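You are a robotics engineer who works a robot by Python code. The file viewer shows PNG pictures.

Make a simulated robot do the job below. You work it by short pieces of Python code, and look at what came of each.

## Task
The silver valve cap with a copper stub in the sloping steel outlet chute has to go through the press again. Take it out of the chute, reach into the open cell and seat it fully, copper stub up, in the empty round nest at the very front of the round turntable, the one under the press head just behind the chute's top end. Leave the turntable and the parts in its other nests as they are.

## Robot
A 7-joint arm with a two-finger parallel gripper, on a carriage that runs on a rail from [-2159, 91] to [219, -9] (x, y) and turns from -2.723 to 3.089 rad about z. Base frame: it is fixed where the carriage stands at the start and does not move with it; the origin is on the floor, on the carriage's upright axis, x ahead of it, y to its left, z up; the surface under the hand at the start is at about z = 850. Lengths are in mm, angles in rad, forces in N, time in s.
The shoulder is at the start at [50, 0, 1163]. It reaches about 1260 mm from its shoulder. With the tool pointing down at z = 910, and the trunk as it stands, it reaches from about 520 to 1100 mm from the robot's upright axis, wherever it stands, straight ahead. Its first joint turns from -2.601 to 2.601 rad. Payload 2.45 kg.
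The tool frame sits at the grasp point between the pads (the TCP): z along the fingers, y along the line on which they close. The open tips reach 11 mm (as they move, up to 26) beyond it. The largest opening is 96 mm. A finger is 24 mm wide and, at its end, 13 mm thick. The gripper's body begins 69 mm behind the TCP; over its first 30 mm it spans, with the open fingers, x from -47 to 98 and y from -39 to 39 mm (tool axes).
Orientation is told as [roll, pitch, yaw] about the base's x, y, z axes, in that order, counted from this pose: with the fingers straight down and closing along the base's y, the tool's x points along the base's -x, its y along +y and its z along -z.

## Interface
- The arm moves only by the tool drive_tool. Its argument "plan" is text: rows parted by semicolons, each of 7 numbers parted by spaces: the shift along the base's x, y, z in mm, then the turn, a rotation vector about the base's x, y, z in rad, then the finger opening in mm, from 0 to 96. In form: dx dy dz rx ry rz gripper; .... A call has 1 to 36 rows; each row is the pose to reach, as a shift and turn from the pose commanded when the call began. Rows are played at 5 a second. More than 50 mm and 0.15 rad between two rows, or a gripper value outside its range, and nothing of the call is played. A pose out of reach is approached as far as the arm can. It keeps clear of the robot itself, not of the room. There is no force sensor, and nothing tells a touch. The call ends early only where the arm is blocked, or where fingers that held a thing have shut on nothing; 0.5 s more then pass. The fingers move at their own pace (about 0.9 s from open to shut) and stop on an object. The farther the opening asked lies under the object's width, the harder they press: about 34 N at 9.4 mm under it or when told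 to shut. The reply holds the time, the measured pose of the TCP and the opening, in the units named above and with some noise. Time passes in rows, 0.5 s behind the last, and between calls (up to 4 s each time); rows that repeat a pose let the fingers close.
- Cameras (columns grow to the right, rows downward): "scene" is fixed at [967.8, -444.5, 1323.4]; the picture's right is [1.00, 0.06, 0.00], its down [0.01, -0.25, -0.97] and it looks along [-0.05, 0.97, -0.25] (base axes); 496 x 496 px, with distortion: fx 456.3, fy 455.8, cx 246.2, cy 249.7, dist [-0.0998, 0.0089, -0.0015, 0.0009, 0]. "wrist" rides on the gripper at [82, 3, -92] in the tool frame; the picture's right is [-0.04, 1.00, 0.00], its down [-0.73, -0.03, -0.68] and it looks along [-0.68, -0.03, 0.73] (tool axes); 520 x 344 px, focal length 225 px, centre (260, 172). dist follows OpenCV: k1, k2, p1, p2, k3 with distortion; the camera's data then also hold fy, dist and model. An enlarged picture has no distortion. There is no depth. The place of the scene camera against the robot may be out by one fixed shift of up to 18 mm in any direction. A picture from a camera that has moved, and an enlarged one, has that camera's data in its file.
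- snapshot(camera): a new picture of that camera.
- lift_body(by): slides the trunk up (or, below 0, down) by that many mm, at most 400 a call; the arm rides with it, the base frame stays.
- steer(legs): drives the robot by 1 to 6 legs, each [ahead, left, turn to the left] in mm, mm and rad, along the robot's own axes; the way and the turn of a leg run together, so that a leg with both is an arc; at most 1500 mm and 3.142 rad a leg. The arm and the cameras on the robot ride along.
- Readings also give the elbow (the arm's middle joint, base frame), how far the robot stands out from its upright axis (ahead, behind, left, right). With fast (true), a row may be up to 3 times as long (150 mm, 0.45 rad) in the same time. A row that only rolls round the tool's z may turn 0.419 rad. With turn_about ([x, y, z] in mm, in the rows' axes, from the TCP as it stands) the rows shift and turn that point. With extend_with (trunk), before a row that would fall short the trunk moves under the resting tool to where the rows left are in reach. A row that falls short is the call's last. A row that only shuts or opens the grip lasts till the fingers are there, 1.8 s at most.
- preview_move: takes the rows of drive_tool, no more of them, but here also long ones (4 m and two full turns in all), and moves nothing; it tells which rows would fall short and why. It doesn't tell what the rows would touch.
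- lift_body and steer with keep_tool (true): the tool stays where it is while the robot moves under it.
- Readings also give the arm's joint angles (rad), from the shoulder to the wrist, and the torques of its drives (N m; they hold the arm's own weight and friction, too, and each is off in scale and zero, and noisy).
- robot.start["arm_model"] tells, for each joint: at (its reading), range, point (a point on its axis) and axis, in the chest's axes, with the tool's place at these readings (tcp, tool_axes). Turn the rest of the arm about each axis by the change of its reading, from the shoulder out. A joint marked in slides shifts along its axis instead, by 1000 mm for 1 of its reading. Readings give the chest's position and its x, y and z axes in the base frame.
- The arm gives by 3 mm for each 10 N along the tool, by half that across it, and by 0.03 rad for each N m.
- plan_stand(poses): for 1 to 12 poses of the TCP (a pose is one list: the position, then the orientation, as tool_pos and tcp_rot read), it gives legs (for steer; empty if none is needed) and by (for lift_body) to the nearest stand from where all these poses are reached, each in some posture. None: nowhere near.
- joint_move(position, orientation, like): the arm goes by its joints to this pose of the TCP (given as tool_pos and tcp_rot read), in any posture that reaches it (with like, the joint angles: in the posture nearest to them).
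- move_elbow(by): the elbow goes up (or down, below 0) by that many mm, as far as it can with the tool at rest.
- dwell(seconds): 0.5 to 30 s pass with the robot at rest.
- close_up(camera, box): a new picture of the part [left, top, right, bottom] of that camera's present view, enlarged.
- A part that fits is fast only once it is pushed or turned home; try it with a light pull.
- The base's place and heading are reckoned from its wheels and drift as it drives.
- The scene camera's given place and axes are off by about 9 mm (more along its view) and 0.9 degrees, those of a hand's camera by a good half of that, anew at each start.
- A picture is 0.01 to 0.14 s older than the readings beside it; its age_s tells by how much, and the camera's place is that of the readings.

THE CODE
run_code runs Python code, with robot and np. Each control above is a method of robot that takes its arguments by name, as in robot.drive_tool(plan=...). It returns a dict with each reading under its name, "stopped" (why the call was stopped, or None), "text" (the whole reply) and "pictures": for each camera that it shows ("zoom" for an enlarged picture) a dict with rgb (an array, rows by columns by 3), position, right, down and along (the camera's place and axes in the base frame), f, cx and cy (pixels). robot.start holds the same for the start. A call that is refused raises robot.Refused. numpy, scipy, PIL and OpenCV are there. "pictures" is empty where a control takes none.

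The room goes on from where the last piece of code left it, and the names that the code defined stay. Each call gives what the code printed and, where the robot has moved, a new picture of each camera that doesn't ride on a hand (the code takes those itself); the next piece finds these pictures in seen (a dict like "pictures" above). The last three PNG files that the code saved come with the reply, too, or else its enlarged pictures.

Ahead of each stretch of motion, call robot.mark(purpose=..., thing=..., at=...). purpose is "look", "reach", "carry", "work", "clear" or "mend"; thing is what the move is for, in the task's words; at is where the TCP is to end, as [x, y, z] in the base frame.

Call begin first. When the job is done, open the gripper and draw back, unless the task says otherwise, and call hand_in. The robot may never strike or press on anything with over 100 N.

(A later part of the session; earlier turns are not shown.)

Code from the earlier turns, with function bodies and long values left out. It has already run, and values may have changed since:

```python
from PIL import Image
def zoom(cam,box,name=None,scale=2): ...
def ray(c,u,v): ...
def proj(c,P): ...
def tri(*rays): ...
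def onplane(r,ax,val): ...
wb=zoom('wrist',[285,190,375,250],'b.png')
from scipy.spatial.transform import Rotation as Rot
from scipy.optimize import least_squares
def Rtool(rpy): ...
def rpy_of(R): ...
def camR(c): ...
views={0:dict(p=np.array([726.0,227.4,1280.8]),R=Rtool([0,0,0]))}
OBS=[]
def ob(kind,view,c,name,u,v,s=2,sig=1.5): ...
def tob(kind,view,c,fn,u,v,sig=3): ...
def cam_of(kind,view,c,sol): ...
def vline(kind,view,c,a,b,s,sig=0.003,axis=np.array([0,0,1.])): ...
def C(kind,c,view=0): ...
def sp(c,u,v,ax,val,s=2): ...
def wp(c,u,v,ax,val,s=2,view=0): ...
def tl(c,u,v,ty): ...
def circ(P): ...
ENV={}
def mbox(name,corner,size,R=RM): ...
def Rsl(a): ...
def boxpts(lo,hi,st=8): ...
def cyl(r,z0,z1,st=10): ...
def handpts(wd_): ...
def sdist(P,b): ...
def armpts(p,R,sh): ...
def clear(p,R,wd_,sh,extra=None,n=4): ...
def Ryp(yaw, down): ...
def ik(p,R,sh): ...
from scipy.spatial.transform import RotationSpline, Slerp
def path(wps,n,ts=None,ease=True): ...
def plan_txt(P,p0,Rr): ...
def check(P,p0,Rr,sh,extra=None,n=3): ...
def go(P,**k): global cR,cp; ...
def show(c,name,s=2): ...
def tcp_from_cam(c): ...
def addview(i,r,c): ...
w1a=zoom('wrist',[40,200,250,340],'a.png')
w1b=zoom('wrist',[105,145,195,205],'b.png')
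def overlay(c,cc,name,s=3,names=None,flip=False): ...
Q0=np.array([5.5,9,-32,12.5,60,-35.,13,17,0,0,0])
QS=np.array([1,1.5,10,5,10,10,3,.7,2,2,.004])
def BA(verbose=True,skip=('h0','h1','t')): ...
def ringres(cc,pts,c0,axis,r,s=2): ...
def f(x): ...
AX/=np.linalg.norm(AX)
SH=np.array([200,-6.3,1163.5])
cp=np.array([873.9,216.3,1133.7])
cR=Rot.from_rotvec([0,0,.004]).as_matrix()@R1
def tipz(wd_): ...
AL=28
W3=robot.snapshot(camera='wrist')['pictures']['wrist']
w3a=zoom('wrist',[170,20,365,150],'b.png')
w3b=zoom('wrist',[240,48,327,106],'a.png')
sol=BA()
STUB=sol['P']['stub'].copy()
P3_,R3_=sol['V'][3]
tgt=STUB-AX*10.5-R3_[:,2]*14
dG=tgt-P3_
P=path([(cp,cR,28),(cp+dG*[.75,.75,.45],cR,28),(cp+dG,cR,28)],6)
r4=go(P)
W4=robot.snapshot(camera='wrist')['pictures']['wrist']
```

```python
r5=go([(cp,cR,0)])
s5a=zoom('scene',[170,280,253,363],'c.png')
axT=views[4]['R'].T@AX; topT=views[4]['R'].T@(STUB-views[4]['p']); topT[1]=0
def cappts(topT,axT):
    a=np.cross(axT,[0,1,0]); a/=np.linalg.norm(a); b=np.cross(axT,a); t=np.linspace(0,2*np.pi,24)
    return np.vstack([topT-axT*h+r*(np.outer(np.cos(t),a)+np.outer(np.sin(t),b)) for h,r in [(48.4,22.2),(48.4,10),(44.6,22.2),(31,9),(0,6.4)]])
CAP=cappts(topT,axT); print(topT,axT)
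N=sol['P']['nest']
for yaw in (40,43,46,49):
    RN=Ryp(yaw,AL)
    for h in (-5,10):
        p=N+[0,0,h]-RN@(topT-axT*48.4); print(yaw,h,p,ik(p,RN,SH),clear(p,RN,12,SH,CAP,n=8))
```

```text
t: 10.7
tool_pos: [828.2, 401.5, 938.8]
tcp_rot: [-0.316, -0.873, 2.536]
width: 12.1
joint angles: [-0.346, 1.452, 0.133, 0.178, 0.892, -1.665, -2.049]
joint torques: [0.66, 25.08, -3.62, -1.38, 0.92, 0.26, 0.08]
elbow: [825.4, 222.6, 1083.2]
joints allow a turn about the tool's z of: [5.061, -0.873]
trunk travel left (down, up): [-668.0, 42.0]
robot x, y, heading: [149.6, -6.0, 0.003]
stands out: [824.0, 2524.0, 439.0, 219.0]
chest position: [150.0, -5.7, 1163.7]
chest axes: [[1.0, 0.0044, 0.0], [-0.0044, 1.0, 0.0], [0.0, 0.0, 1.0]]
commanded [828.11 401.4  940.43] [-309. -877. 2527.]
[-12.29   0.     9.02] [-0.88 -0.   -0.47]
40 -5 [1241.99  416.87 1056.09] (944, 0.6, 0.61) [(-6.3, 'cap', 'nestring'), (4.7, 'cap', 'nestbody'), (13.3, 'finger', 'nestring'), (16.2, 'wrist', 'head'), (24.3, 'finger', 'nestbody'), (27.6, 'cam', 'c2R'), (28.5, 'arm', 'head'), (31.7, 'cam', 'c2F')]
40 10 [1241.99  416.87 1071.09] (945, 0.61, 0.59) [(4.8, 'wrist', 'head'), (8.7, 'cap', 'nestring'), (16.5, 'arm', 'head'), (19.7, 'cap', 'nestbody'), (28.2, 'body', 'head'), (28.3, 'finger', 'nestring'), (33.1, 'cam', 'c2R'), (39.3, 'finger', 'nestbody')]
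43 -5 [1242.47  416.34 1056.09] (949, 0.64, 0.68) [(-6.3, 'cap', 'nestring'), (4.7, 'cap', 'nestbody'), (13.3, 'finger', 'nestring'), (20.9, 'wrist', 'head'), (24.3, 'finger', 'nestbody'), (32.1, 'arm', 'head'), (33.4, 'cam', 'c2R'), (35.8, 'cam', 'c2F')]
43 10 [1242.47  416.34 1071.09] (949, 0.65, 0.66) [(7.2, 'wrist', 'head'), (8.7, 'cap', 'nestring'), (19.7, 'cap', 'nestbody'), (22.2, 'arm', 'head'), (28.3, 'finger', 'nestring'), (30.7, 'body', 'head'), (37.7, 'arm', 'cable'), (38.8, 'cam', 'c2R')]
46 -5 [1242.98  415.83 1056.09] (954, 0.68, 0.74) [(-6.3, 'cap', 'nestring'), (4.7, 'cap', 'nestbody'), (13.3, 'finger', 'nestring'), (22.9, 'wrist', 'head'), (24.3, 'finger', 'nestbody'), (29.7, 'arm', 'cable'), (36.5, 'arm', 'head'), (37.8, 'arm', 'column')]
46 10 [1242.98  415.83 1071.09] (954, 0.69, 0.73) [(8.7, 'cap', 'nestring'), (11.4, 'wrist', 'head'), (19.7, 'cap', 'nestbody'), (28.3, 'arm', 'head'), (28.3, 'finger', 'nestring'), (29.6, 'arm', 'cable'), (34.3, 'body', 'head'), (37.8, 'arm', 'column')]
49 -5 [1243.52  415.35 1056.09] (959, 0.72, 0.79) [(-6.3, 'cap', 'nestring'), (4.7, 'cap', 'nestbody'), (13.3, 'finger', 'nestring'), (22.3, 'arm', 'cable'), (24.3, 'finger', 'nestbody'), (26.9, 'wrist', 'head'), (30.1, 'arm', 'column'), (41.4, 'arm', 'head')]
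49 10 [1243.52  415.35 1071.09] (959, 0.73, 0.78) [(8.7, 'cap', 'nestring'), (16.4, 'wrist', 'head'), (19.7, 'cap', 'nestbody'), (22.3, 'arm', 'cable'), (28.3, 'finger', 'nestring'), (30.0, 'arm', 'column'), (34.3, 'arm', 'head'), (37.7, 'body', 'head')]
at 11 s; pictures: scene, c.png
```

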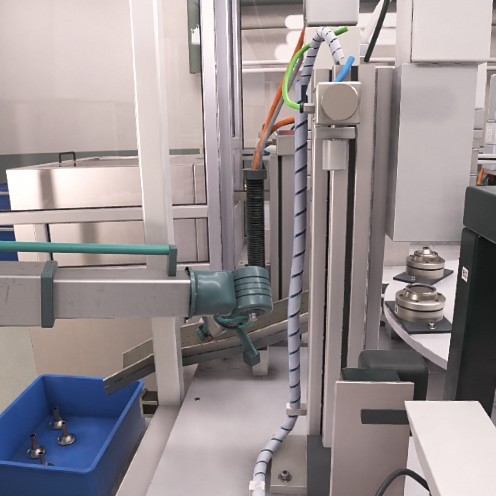

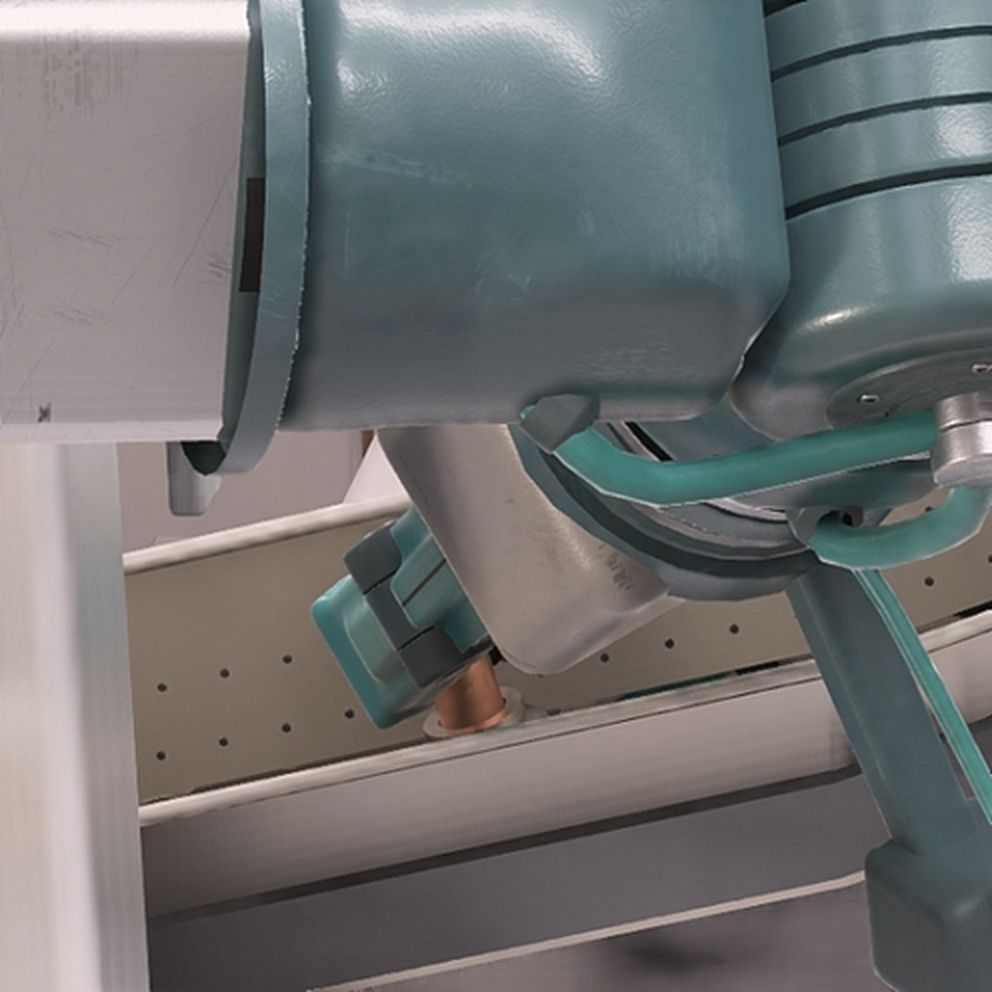

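```python
PIV=0
Rm=Ryp(72,AL); pm=np.array([955,392,1066.])
Ra=Slerp([0,1],Rot.from_matrix([cR,Rm]))(0.03).as_matrix()
wps=[(cp,cR,0),(cp+[12,-4,38],Ra,0),(pm,Rm,0)]
P5=path(wps,15,ts=[0,.25,1])
check([(p,R,12) for p,R,g in P5],cp,cR,SH,CAP)
print(robot.preview_move(plan=plan_txt(P5,cp,cR))['text'])
```

```text
[829. 401. 946.] 12 step 5 0.003 (771, 1.67, 0.89) [(2.5, 'cap', 'c1F'), (10.7, 'finger', 'c1R'), (13.9, 'body', 'plate')]
[831. 400. 953.] 12 step 8 0.002 (771, 1.68, 0.89) [(9.3, 'cap', 'c1F'), (15.5, 'body', 'plate'), (15.9, 'finger', 'c1R')]
[833. 399. 962.] 12 step 10 0.002 (772, 1.68, 0.9) [(12.9, 'finger', 'plate'), (17.4, 'cap', 'c1F'), (18.2, 'body', 'plate')]
[837. 398. 973.] 12 step 11 0.01 (774, 1.69, 0.9) [(13.3, 'finger', 'plate'), (20.4, 'cam', 'c2R'), (21.8, 'body', 'plate')]
[843. 397. 983.] 12 step 12 0.032 (773, 1.68, 0.91) [(17.7, 'finger', 'plate'), (24.2, 'cap', 'c1L'), (25.6, 'body', 'plate')]
[850. 396. 994.] 12 step 13 0.065 (770, 1.65, 0.93) [(23.1, 'finger', 'plate'), (25.1, 'cap', 'c1L'), (29.7, 'body', 'plate')]
[ 859.  395. 1006.] 12 step 15 0.095 (764, 1.6, 0.96) [(25.4, 'wrist', 'cable'), (28.3, 'cap', 'c1L'), (30.0, 'finger', 'plate')]
[ 870.  394. 1017.] 12 step 16 0.119 (756, 1.53, 0.99) [(21.9, 'wrist', 'cable'), (32.7, 'cap', 'c1L'), (35.7, 'cap', 'c2L')]
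[ 883.  394. 1027.] 12 step 17 0.133 (747, 1.45, 1.01) [(22.2, 'wrist', 'cable'), (37.1, 'cap', 'c1L'), (37.4, 'cap', 'c2L')]
[ 897.  393. 1037.] 12 step 17 0.136 (739, 1.36, 1.03) [(26.4, 'wrist', 'cable'), (39.9, 'cap', 'c2L'), (42.9, 'cap', 'c1L')]
[ 911.  393. 1045.] 12 step 17 0.129 (733, 1.27, 1.03) [(30.2, 'wrist', 'cable'), (41.5, 'cap', 'c2L'), (51.2, 'cap', 'c1L')]
[ 925.  392. 1053.] 12 step 16 0.113 (729, 1.19, 1.02) [(33.6, 'wrist', 'cable'), (42.4, 'cap', 'c2L'), (53.5, 'cap', 'hose')]
[ 937.  392. 1059.] 12 step 14 0.092 (727, 1.12, 1.01) [(35.6, 'wrist', 'cable'), (42.7, 'cap', 'c2L'), (52.9, 'cap', 'hose')]
[ 948.  392. 1063.] 12 step 11 0.068 (728, 1.07, 1.0) [(36.4, 'wrist', 'cable'), (42.6, 'cap', 'c2L'), (53.3, 'cap', 'hose')]
[ 955.  392. 1066.] 12 step 8 0.044 (729, 1.04, 0.99) [(36.4, 'wrist', 'cable'), (42.4, 'cap', 'c2L'), (54.5, 'cap', 'hose')]
every row is in reach
at 11 s; pictures: scene
```

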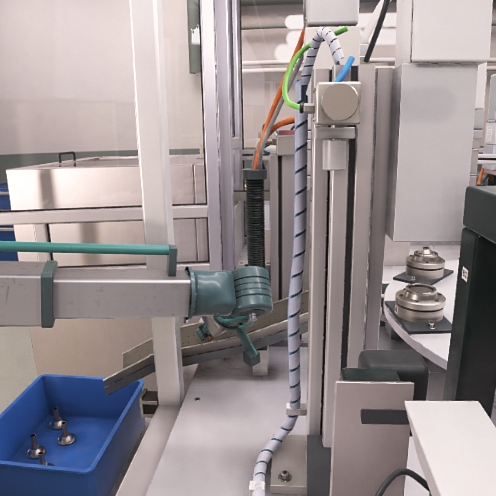

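```python
Rm=Ryp(64,AL); pm=np.array([950,386,1063.])
Ra=Slerp([0,1],Rot.from_matrix([cR,Rm]))(0.035).as_matrix()
P5=path([(cp,cR,0),(cp+[12,-4,38],Ra,0),(pm,Rm,0)],16,ts=[0,.24,1])
print(min((clear(p,R,12,SH,CAP)[0] for p,R,g in P5[2:])), clear(pm,Rm,12,SH,CAP), max(Rot.from_matrix(a[1]@b[1].T).magnitude() for a,b in zip(P5,P5[1:])))
assert min(clear(p,R,12,SH,CAP)[0][0] for p,R,g in P5[2:])>10
robot.mark(purpose='carry',thing='silver valve cap to the empty front nest',at=[1243,416,1056])
r6=go(P5)
W6=robot.snapshot(camera='wrist')['pictures']['wrist']; addview(6,r6,W6); sol['V'][6]=(views[6]['p'],views[6]['R'])
Image.fromarray(W6['rgb'][::-1,::-1]).resize((1560,1032),Image.LANCZOS).save('a.png')
w6a=zoom('wrist',[190,55,340,155],'b.png'); s6a=zoom('scene',[220,235,303,318],'c.png')
```

```text
(12.6, 'finger', 'plate') [(44.9, 'cap', 'c2L'), (50.1, 'wrist', 'post'), (50.9, 'cap', 'c2R'), (51.9, 'arm', 'post')] 0.1409759669409034
t: 14.4
tool_pos: [950.1, 387.6, 1062.9]
tcp_rot: [-0.001, -1.086, 1.121]
width: 12.1
joint angles: [-0.316, 1.573, 0.099, 0.141, 0.935, -0.908, -1.145]
joint torques: [-0.39, 24.89, 1.58, 2.35, 1.12, 1.24, 0.2]
elbow: [770.2, 182.3, 1163.2]
joints allow a turn about the tool's z of: [4.014, -1.745]
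trunk travel left (down, up): [-668.0, 42.0]
robot x, y, heading: [149.6, -6.0, 0.003]
stands out: [831.0, 2524.0, 423.0, 219.0]
chest position: [150.2, -5.7, 1163.7]
chest axes: [[1.0, 0.0044, -0.0001], [-0.0044, 1.0, 0.0], [0.0001, 0.0, 1.0]]
commanded [ 950.  386. 1063.] [    0. -1082.  1117.]
at 14 s; pictures: scene, a.png, b.png, c.png
```

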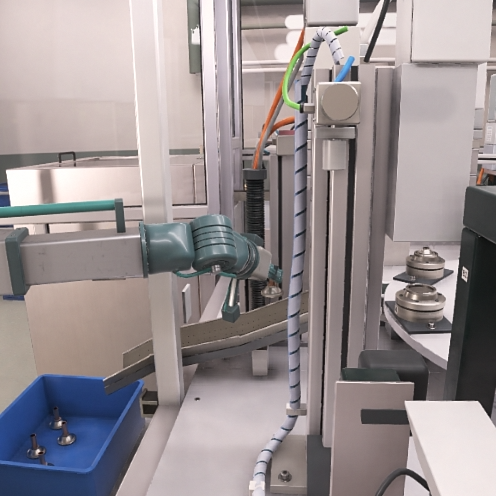

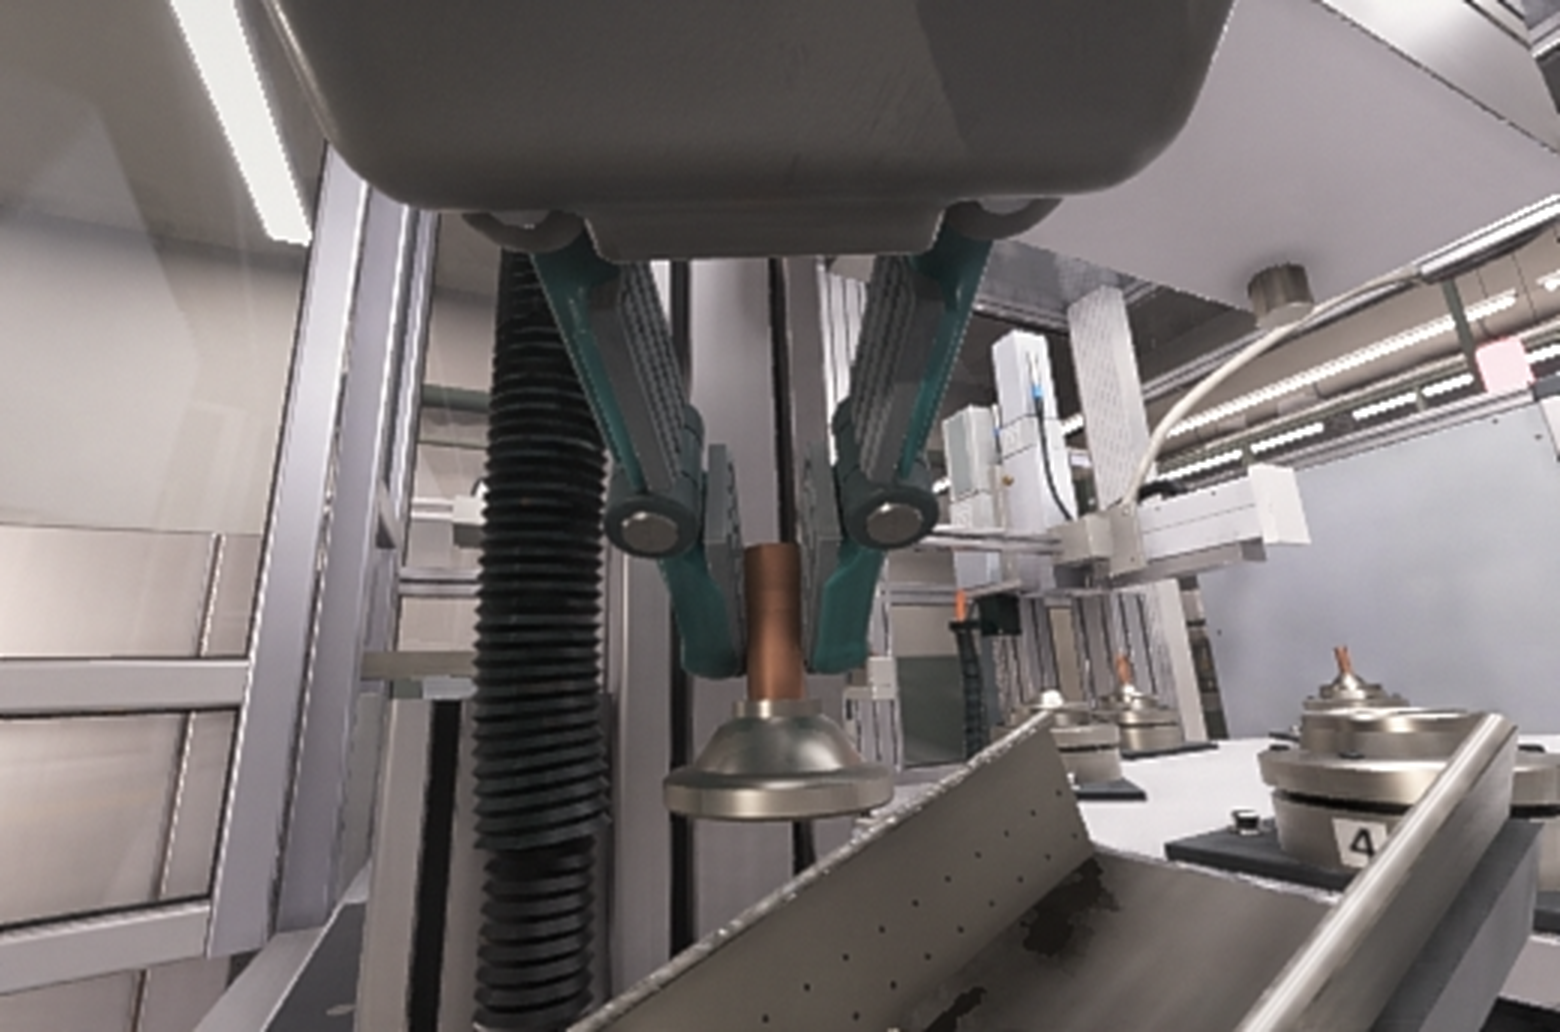

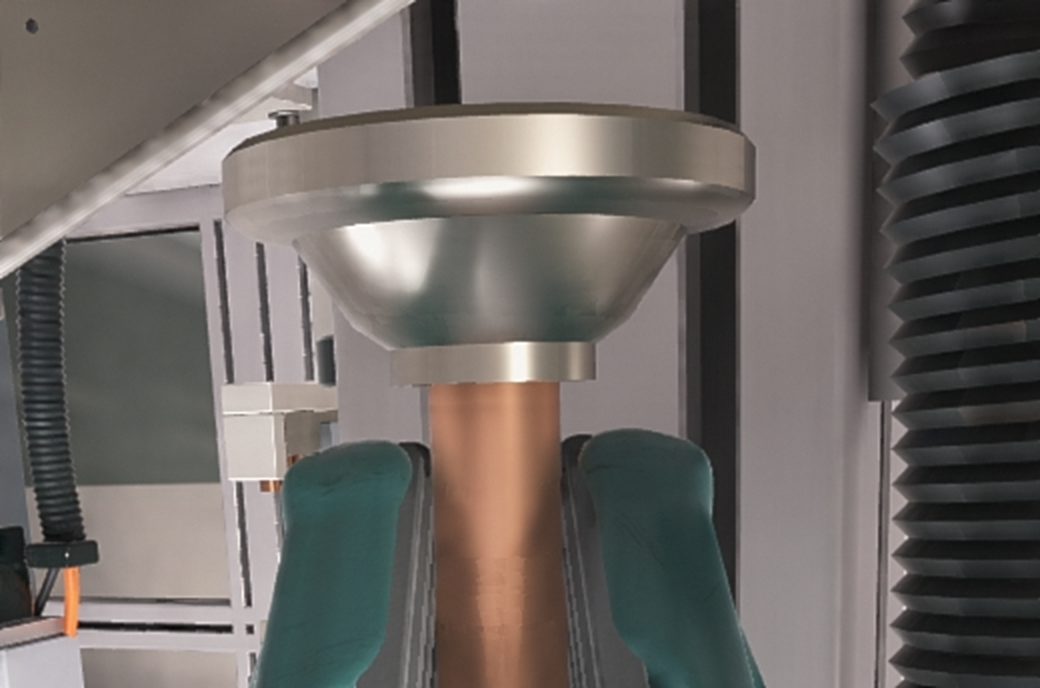

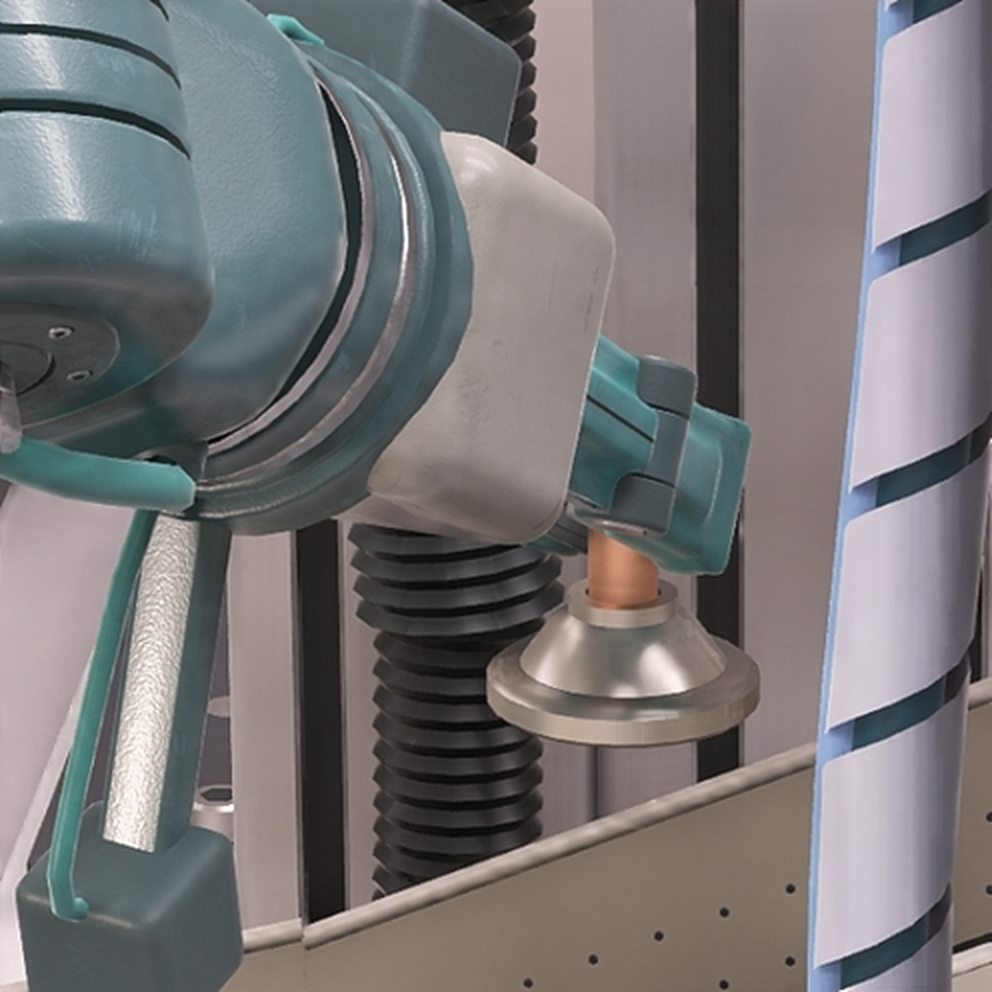

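```python
w6b=zoom('wrist',[0,40,141,134],'a.png'); w6c=zoom('wrist',[0,215,195,344],'b.png'); w6d=zoom('wrist',[175,60,355,180],'c.png')
```

```text
at 14 s; pictures: a.png, b.png, c.png
```

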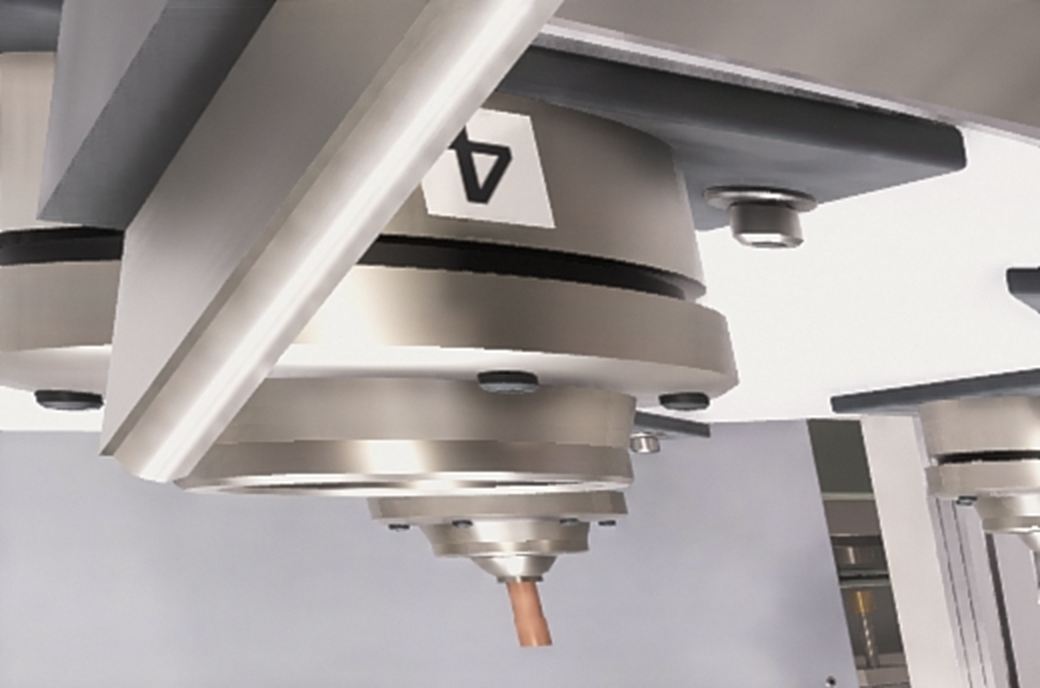

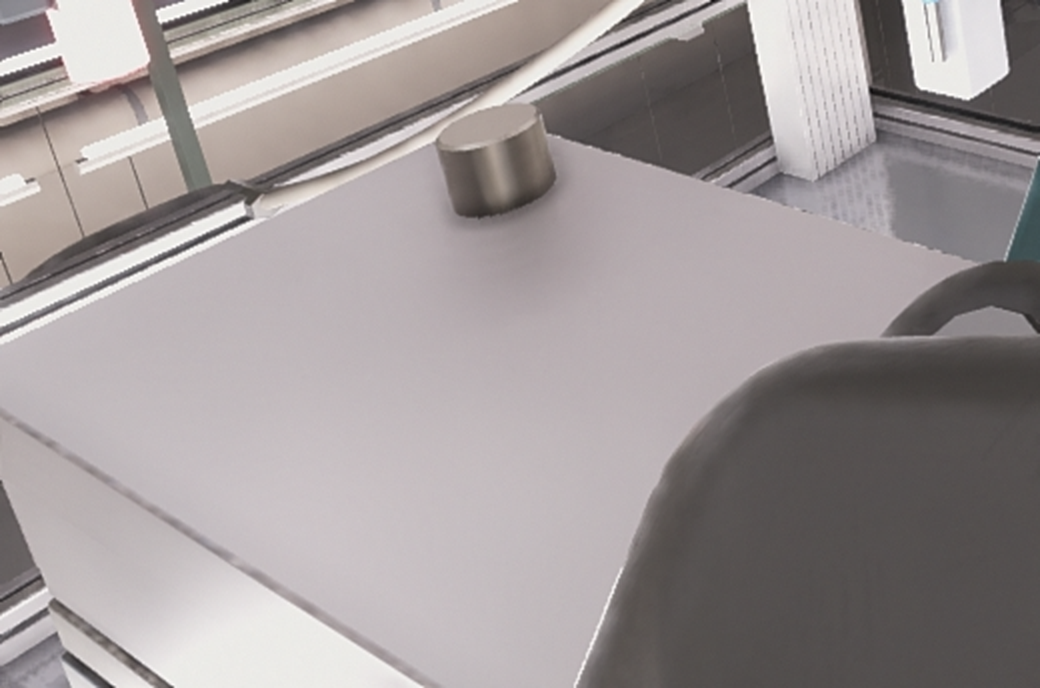

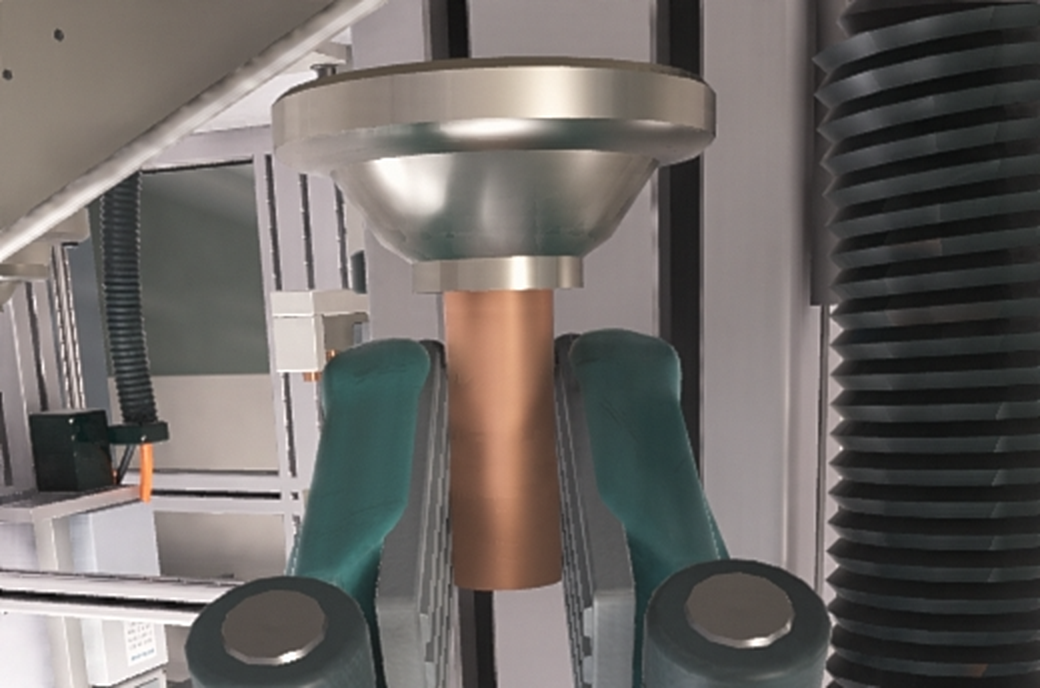

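```python
ob('w',6,w6b,'scrA',508,385,sig=2.5); ob('w',6,w6b,'scrB',69,403,sig=2.5); ob('w',6,w6b,'scrD',686,403,sig=2.5); ob('w',1,w1b,'scrD',716,496); ob('w',0,wb,'scrD',686,452)
ob('w',6,w6b,'bolt4L',768,241,sig=2.5); ob('w',1,w1b,'bolt4L',802,408); ob('w',6,w6b,'chuteTopR',150,466,sig=8)
ob('w',6,w6c,'punch',490,127,sig=2); ob('w',1,w1a,'punch',499,322,sig=2)
ob('w',6,w6a,'collar6',494,382,sig=2); ob('s',0,s6a,'collar6',624,592,sig=2)
if 4 in views: V4=views.pop(4)
Q0=np.r_[Q0[:11],14,6]; QS=np.r_[QS[:11],2,.7]
tob('w',6,w6d,lambda q:[q[3],-(q[4]-48.3+q[12]),q[5]+q[11]],273,624,3); tob('w',6,w6d,lambda q:[q[3],q[4]-48.3+q[12],q[5]+q[11]],739,607,3)
sol=BA()
zh=None
for z in (1222,1226,1230): print(z,wp(w6c,0,410,2,z,view=6),wp(w6c,425,684,2,z,view=6),wp(w6c,0,343,2,z,view=6),wp(w6c,440,140,2,z,view=6),'|',wp(w1a,232,386,2,z,view=1),wp(w1a,510,408,2,z,view=1))
P6_,R6_=sol['V'][6]; ca,cd,cs=C('w',w6a,6),C('w',w6d,6),C('s',s6a)
D6=[(ca,'fl',[(226,213),(260,198),(330,186),(400,180),(480,176),(560,175),(640,177),(710,183),(750,193)]),
(ca,'lo',[(224,163),(260,143),(330,126),(400,118),(480,113),(560,112),(640,115),(710,125),(750,139)]),
(ca,'col',[(392,386),(596,379),(494,382)]),(cd,'top',[(455,583),(480,589),(510,589),(540,586),(561,579)]),
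(cs,'fl',[(487,678),(500,697),(550,717),(623,724),(700,716),(745,697),(760,678),(510,650),(738,650)]),(cs,'col',[(567,592),(679,592),(624,611)])]
def f6(x):
    a=np.array([-np.cos(x[3]),x[4],-np.sin(x[3])]); a/=np.linalg.norm(a); A=R6_@a; T=P6_+R6_@x[:3]
    g=dict(top=(0,6.37),col=(x[5],x[6]),fl=(x[7],x[8]),lo=(x[9],x[8]))
    return np.concatenate([ringres(cc,np.array(p_,float),T-A*g[k][0]+(x[10:13] if cc is cs else 0),A,g[k][1]) for cc,k,p_ in D6]+[x[10:13]/.7,[(x[5]-31)/.3,(x[7]-44.6)/.3,(x[8]-22.12)/.15]])
o6=least_squares(f6,[*topT,np.radians(28),0,31,8.9,44.6,22.1,49,0,0,0],x_scale=[1,1,1,.02,.02]+[1]*8); print(o6.x,np.degrees(o6.x[3:5]),np.sqrt(np.mean(o6.fun**2)))
```

```text
big w 0 nest [-0.77  3.8 ]
  big w 0 pc4 [-0.38  3.18]
  big w 6 scrB [33.67 -6.04]
cost 154.07837588775476 n 174
scene [-12.49   4.77   1.28] [ 2.49 17.07 -2.06] wrist [-1.61 -1.94 -7.27] [-8.58  1.2   2.58] sd [0.22 0.26 0.99] [1.48 1.66 1.7 ] q [  5.54   8.06 -33.85  12.43  60.36 -37.54  14.91  17.54   0.94  -0.46
   0.    14.97   6.4 ] 0.0005218250763561304
[[ 0.1   0.31 -0.44  0.67  0.96  0.89]
 [-0.02 -0.35 -0.29 -2.59  0.24 -0.21]
 [-1.19 -0.42 -0.12  0.33  1.4   0.4 ]
 [ 1.13  0.09  1.06  0.15 -1.32  0.03]
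 [-0.02  0.35 -0.04  1.14  2.35  0.62]]
bolt4 [1254.57  358.58  975.29] [1.31 1.2  1.  ]
bolt4L [1245.41  487.73  975.45] [4.58 2.98 1.62]
brk [709.09 286.99 852.46] [0.96 1.36 1.61]
chuteEndL [621.72 462.32 852.22] [1.49 3.66 2.56]
chuteTopR [1078.43  334.59 1028.3 ] [1.32 0.99 0.92]
colbolt [973.03  76.06 875.87] [0.89 1.11 1.2 ]
collar6 [ 956.02  400.16 1037.99] [0.64 1.38 0.72]
colpl [957.46 172.82 866.62] [1.   1.52 1.54]
hole1 [817.93 287.54 854.1 ] [0.68 0.89 1.06]
hole2 [1101.37  276.59  853.38] [2.52 1.34 2.6 ]
kink1R [715.96 353.26 906.94] [0.83 0.9  1.13]
kink2R [894.61 342.03 955.73] [0.72 1.15 1.03]
nest [1251.91  423.94 1019.85] [1.39 1.26 1.03]
pc4 [1205.74  342.1   965.38] [1.77 1.28 1.25]
punch [1252.45  424.58 1207.42] [2.86 1.77 1.45]
scrA [1212.08  422.53 1008.25] [1.18 1.15 0.93]
scrB [1233.08  388.23 1008.47] [1.2  1.17 0.93]
scrC [1272.84  390.41 1008.33] [1.31 1.23 0.95]
scrD [1230.58  457.75 1008.01] [1.59 1.33 1.06]
stub [819.64 412.35 943.87] [0.6  0.75 0.86]
1222 [1257.96  329.23 1222.  ] [1104.65  335.26 1222.  ] [1288.47  337.39 1222.  ] [1289.58  427.38 1222.  ] | [1202.57  299.04 1222.  ] [1016.94  312.39 1222.  ]
1226 [1265.9   330.41 1226.  ] [1109.24  336.57 1226.  ] [1297.07  338.76 1226.  ] [1298.21  430.71 1226.  ] | [1258.78  317.04 1226.  ] [1054.04  331.76 1226.  ]
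1230 [1273.84  331.59 1230.  ] [1113.82  337.89 1230.  ] [1305.67  340.12 1230.  ] [1306.84  434.04 1230.  ] | [1314.98  335.04 1230.  ] [1091.14  351.14 1230.  ]
[-10.92  -0.09   7.48   0.51  -0.01  31.56   9.15  45.17  22.1   49.16
   0.54  -0.34   0.02] [29.17 -0.66] 2.369615854092508
at 14 s; pictures: none, as the robot has not moved
```

```python
OBS[:]=[(o[0],o[1],o[2],o[3],o[4],'scrC',o[6]) if (o[1]==6 and o[5]=='scrB') else o for o in OBS]
sol=BA(verbose=False); N=sol['P']['nest']; print(N,(sol['P']['scrC']+sol['P']['scrD'])/2)
mbox('head',[940,341,1226],[365,200,500])
topT=o6.x[:3].copy(); axT=np.array([-np.cos(o6.x[3]),o6.x[4],-np.sin(o6.x[3])]); axT/=np.linalg.norm(axT); botT=topT-axT*50; CAP=cappts(topT-axT*1.6,axT)
RN=Ryp(45,28.7); pH=N+[0,0,9]-RN@botT; print(pH,RN@axT*1000)
Rb=Ryp(51,28.4)
P7=path([(cp,cR,0),(np.array([1085,401,1073.]),Rb,0),(pH,RN,0)],15,ts=[0,.46,1])
check([(p,R,12) for p,R,g in P7],cp,cR,SH,CAP,n=4)
print(robot.preview_move(plan=plan_txt(P7,cp,cR))['text'])
```

```text
big w 0 nest [-0.79  3.84]
  big w 0 pc4 [-0.39  3.2 ]
[1252.65  424.48 1019.76] [1252.33  424.48 1008.13]
[1244.36  415.5  1072.77] [  2.37 -14.02 999.9 ]
[ 959.  387. 1064.] 12 step 9 0.016 (709, 0.9, 0.92) [(41.6, 'cap', 'c2L'), (48.5, 'cap', 'c2R'), (51.3, 'arm', 'post'), (53.9, 'wrist', 'post')]
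[ 973.  389. 1065.] 12 step 14 0.024 (719, 0.88, 0.91) [(37.2, 'cap', 'c2L'), (48.1, 'cap', 'c2R'), (50.7, 'arm', 'post'), (51.6, 'wrist', 'cable')]
[ 990.  391. 1067.] 12 step 18 0.032 (732, 0.85, 0.89) [(31.6, 'cap', 'c2L'), (42.8, 'wrist', 'cable'), (48.0, 'cap', 'c2R'), (49.9, 'arm', 'post')]
[1011.  393. 1069.] 12 step 21 0.038 (748, 0.83, 0.86) [(25.1, 'cap', 'c2L'), (35.3, 'wrist', 'cable'), (48.4, 'cap', 'c2R'), (48.9, 'arm', 'post')]
[1034.  396. 1071.] 12 step 23 0.041 (766, 0.8, 0.83) [(18.0, 'cap', 'c2L'), (29.9, 'wrist', 'cable'), (43.1, 'cap', 'c2F'), (44.3, 'finger', 'c2L')]
[1058.  398. 1072.] 12 step 25 0.04 (785, 0.77, 0.8) [(10.4, 'cap', 'c2L'), (28.2, 'wrist', 'cable'), (35.2, 'finger', 'c2L'), (35.3, 'cap', 'c2F')]
[1084.  401. 1073.] 12 step 26 0.035 (807, 0.74, 0.77) [(6.4, 'cap', 'c2L'), (25.2, 'finger', 'c2L'), (31.6, 'wrist', 'cable'), (32.9, 'cam', 'c2R')]
[1110.  403. 1073.] 12 step 26 0.027 (830, 0.73, 0.75) [(17.8, 'cap', 'c2L'), (22.3, 'cam', 'c2R'), (30.9, 'finger', 'c2L'), (34.3, 'cap', 'c2F')]
[1135.  406. 1073.] 12 step 26 0.02 (853, 0.72, 0.73) [(12.5, 'cam', 'c2R'), (31.6, 'wrist', 'head'), (37.6, 'cap', 'c2L'), (38.9, 'wrist', 'column')]
[1160.  408. 1073.] 12 step 25 0.015 (876, 0.71, 0.72) [(4.0, 'cam', 'c2R'), (24.8, 'cap', 'nestbody'), (27.0, 'wrist', 'head'), (32.8, 'cap', 'nestring')]
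[1183.  410. 1073.] 12 step 23 0.012 (897, 0.7, 0.71) [(2.9, 'cam', 'c2R'), (12.1, 'cap', 'nestring'), (19.2, 'cap', 'nestbody'), (23.1, 'wrist', 'head')]
[1204.  412. 1073.] 12 step 21 0.01 (917, 0.7, 0.71) [(8.1, 'cap', 'nestring'), (17.1, 'cam', 'c2R'), (19.1, 'cap', 'nestbody'), (19.8, 'wrist', 'head')]
[1221.  414. 1073.] 12 step 18 0.009 (933, 0.7, 0.7) [(8.0, 'cap', 'nestring'), (17.2, 'wrist', 'head'), (19.0, 'cap', 'nestbody'), (29.1, 'cam', 'c2R')]
[1235.  415. 1073.] 12 step 14 0.008 (946, 0.69, 0.69) [(8.0, 'cap', 'nestring'), (15.1, 'wrist', 'head'), (19.0, 'cap', 'nestbody'), (29.8, 'finger', 'nestring')]
[1244.  416. 1073.] 12 step 9 0.006 (954, 0.69, 0.69) [(7.9, 'cap', 'nestring'), (13.7, 'wrist', 'head'), (18.9, 'cap', 'nestbody'), (29.7, 'finger', 'nestring')]
every row is in reach
at 14 s; pictures: scene
```

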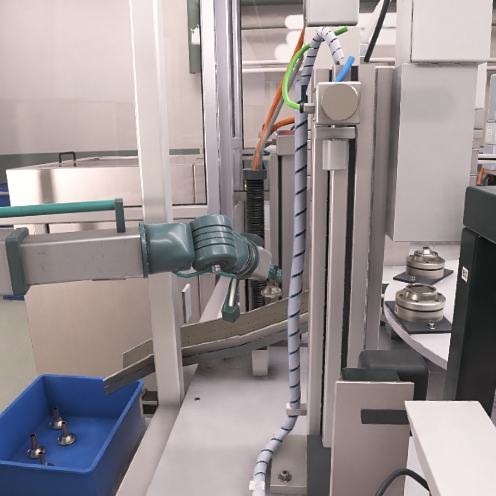

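```python
RN=Ryp(45,28.7); RN=Rot.align_vectors([[0,0,1]],[RN@axT])[0].__pow__(0.7).as_matrix()@RN; pH=N+[0,0,9]-RN@botT; print(pH,RN@axT*1000)
best=[]
for y1,y2 in ((388,394),(392,400)):
  for z in (1084,1090):
    for ya in (48,52):
        P=path([(cp,cR,0),(np.array([1075,y1,z]),Ryp(ya,27),0),(np.array([1175,y2,z-2]),Ryp(45.5,26.5),0),(pH,RN,0)],17,ts=[0,.42,.73,1])
        cl=sorted(clear(p,R,12,SH,CAP)[0] for p,R,g in P[:-4]); print(y1,y2,z,ya,cl[:4]); best.append((cl[0][0],P))
P7=max(best,key=lambda b:b[0])[1]
check([(p,R,12) for p,R,g in P7],cp,cR,SH,CAP,n=3)
```

```text
[1244.29  415.93 1072.84] [  0.71  -4.21 999.99]
388 394 1084 48 [(13.2, 'cam', 'c2R'), (15.0, 'cam', 'c2R'), (15.6, 'cap', 'nestring'), (22.2, 'cam', 'c2R')]
388 394 1084 52 [(12.8, 'cam', 'c2R'), (15.5, 'cam', 'c2R'), (15.6, 'cap', 'nestring'), (15.7, 'wrist', 'cable')]
388 394 1090 48 [(14.2, 'cam', 'c2R'), (17.3, 'cam', 'c2R'), (20.5, 'cap', 'nestring'), (25.4, 'cam', 'c2R')]
388 394 1090 52 [(13.8, 'cam', 'c2R'), (15.7, 'wrist', 'cable'), (17.5, 'wrist', 'cable'), (17.8, 'cam', 'c2R')]
392 400 1084 48 [(7.8, 'cam', 'c2R'), (9.9, 'cam', 'c2R'), (15.4, 'cap', 'nestring'), (17.7, 'cam', 'c2R')]
392 400 1084 52 [(7.4, 'cam', 'c2R'), (10.3, 'cam', 'c2R'), (15.4, 'cap', 'nestring'), (18.3, 'cap', 'c2L')]
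392 400 1090 48 [(9.3, 'cam', 'c2R'), (12.4, 'cam', 'c2R'), (20.3, 'cap', 'nestring'), (21.6, 'cam', 'c2R')]
392 400 1090 52 [(8.9, 'cam', 'c2R'), (12.8, 'cam', 'c2R'), (19.1, 'wrist', 'cable'), (19.8, 'cam', 'c2R')]
[ 958.  386. 1066.] 12 step 8 0.018 (706, 0.89, 0.92) [(44.0, 'cap', 'c2L'), (49.0, 'cap', 'c2R'), (51.6, 'arm', 'post')]
[ 969.  386. 1070.] 12 step 12 0.028 (713, 0.87, 0.9) [(43.2, 'cap', 'c2L'), (49.1, 'cap', 'c2R'), (51.5, 'arm', 'post')]
[ 983.  386. 1074.] 12 step 15 0.037 (722, 0.85, 0.88) [(41.8, 'cap', 'c2L'), (49.0, 'wrist', 'cable'), (49.1, 'cap', 'c2R')]
[1000.  386. 1079.] 12 step 18 0.044 (733, 0.82, 0.85) [(39.6, 'cap', 'c2L'), (42.1, 'wrist', 'cable'), (48.7, 'cap', 'c2R')]
[1020.  387. 1084.] 12 step 20 0.048 (746, 0.78, 0.82) [(36.3, 'wrist', 'cable'), (36.6, 'cap', 'c2L'), (48.0, 'box', 'head')]
[1041.  387. 1088.] 12 step 22 0.048 (761, 0.75, 0.78) [(31.2, 'wrist', 'cable'), (32.3, 'cap', 'c2L'), (44.3, 'box', 'head')]
[1064.  388. 1090.] 12 step 23 0.042 (778, 0.72, 0.75) [(26.5, 'cap', 'c2L'), (27.7, 'wrist', 'cable'), (42.5, 'box', 'head')]
[1088.  388. 1090.] 12 step 24 0.031 (798, 0.69, 0.73) [(25.7, 'wrist', 'cable'), (26.0, 'cap', 'c2L'), (37.0, 'wrist', 'column')]
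[1114.  389. 1090.] 12 step 26 0.018 (821, 0.68, 0.73) [(28.1, 'wrist', 'cable'), (29.1, 'wrist', 'column'), (35.3, 'cam', 'c2R')]
[1140.  391. 1089.] 12 step 26 0.009 (845, 0.68, 0.74) [(25.4, 'cam', 'c2R'), (27.4, 'wrist', 'column'), (31.4, 'wrist', 'cable')]
[1163.  393. 1088.] 12 step 24 0.003 (868, 0.68, 0.74) [(17.3, 'cam', 'c2R'), (30.2, 'wrist', 'column'), (31.0, 'arm', 'cable')]
[1184.  395. 1087.] 12 step 21 0.006 (888, 0.68, 0.73) [(14.2, 'cam', 'c2R'), (24.5, 'cap', 'nestring'), (28.6, 'arm', 'cable')]
[1202.  399. 1085.] 12 step 18 0.01 (907, 0.69, 0.72) [(20.5, 'cap', 'nestring'), (23.3, 'cam', 'c2R'), (27.3, 'wrist', 'head')]
[1217.  404. 1081.] 12 step 16 0.011 (923, 0.69, 0.71) [(16.9, 'cap', 'nestring'), (21.7, 'wrist', 'head'), (27.6, 'cap', 'nestbody')]
[1229.  409. 1078.] 12 step 14 0.01 (937, 0.69, 0.69) [(13.2, 'cap', 'nestring'), (17.0, 'wrist', 'head'), (24.2, 'cap', 'nestbody')]
[1238.  413. 1075.] 12 step 11 0.007 (948, 0.69, 0.68) [(10.3, 'cap', 'nestring'), (13.8, 'wrist', 'head'), (21.3, 'cap', 'nestbody')]
[1244.  416. 1073.] 12 step 7 0.005 (955, 0.69, 0.68) [(8.2, 'cap', 'nestring'), (11.9, 'wrist', 'head'), (19.2, 'cap', 'nestbody')]
at 14 s; pictures: none, as the robot has not moved
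```

```python
robot.mark(purpose='carry',thing='silver valve cap to the empty front nest',at=[float(x) for x in pH-[0,0,15]])
r7=go(P7)
W7=robot.snapshot(camera='wrist')['pictures']['wrist']; addview(7,r7,W7); sol['V'][7]=(views[7]['p'],views[7]['R'])
Image.fromarray(W7['rgb'][::-1,::-1]).resize((1560,1032),Image.LANCZOS).save('a.png')
w7a=zoom('wrist',[165,5,360,134],'b.png'); s7a=zoom('scene',[378,250,461,333],'c.png')
```

```text
t: 18.4
tool_pos: [1243.1, 416.1, 1071.6]
tcp_rot: [-0.029, -1.067, 0.808]
width: 12.1
joint angles: [-0.304, 1.585, 0.229, 0.267, 0.675, -0.686, -0.812]
joint torques: [-0.05, 33.74, 1.33, 1.79, 0.53, 1.61, 0.06]
elbow: [1011.8, 250.5, 1174.3]
joints allow a turn about the tool's z of: [3.84, -2.094]
trunk travel left (down, up): [-668.0, 42.0]
robot x, y, heading: [149.5, -6.0, 0.003]
stands out: [1130.0, 2524.0, 450.0, 219.0]
chest position: [150.1, -5.7, 1163.7]
chest axes: [[1.0, 0.0044, -0.0001], [-0.0044, 1.0, 0.0], [0.0001, 0.0, 1.0]]
commanded [1244.29  415.93 1072.84] [  -17. -1064.   800.]
at 18 s; pictures: scene, a.png, b.png, c.png
```

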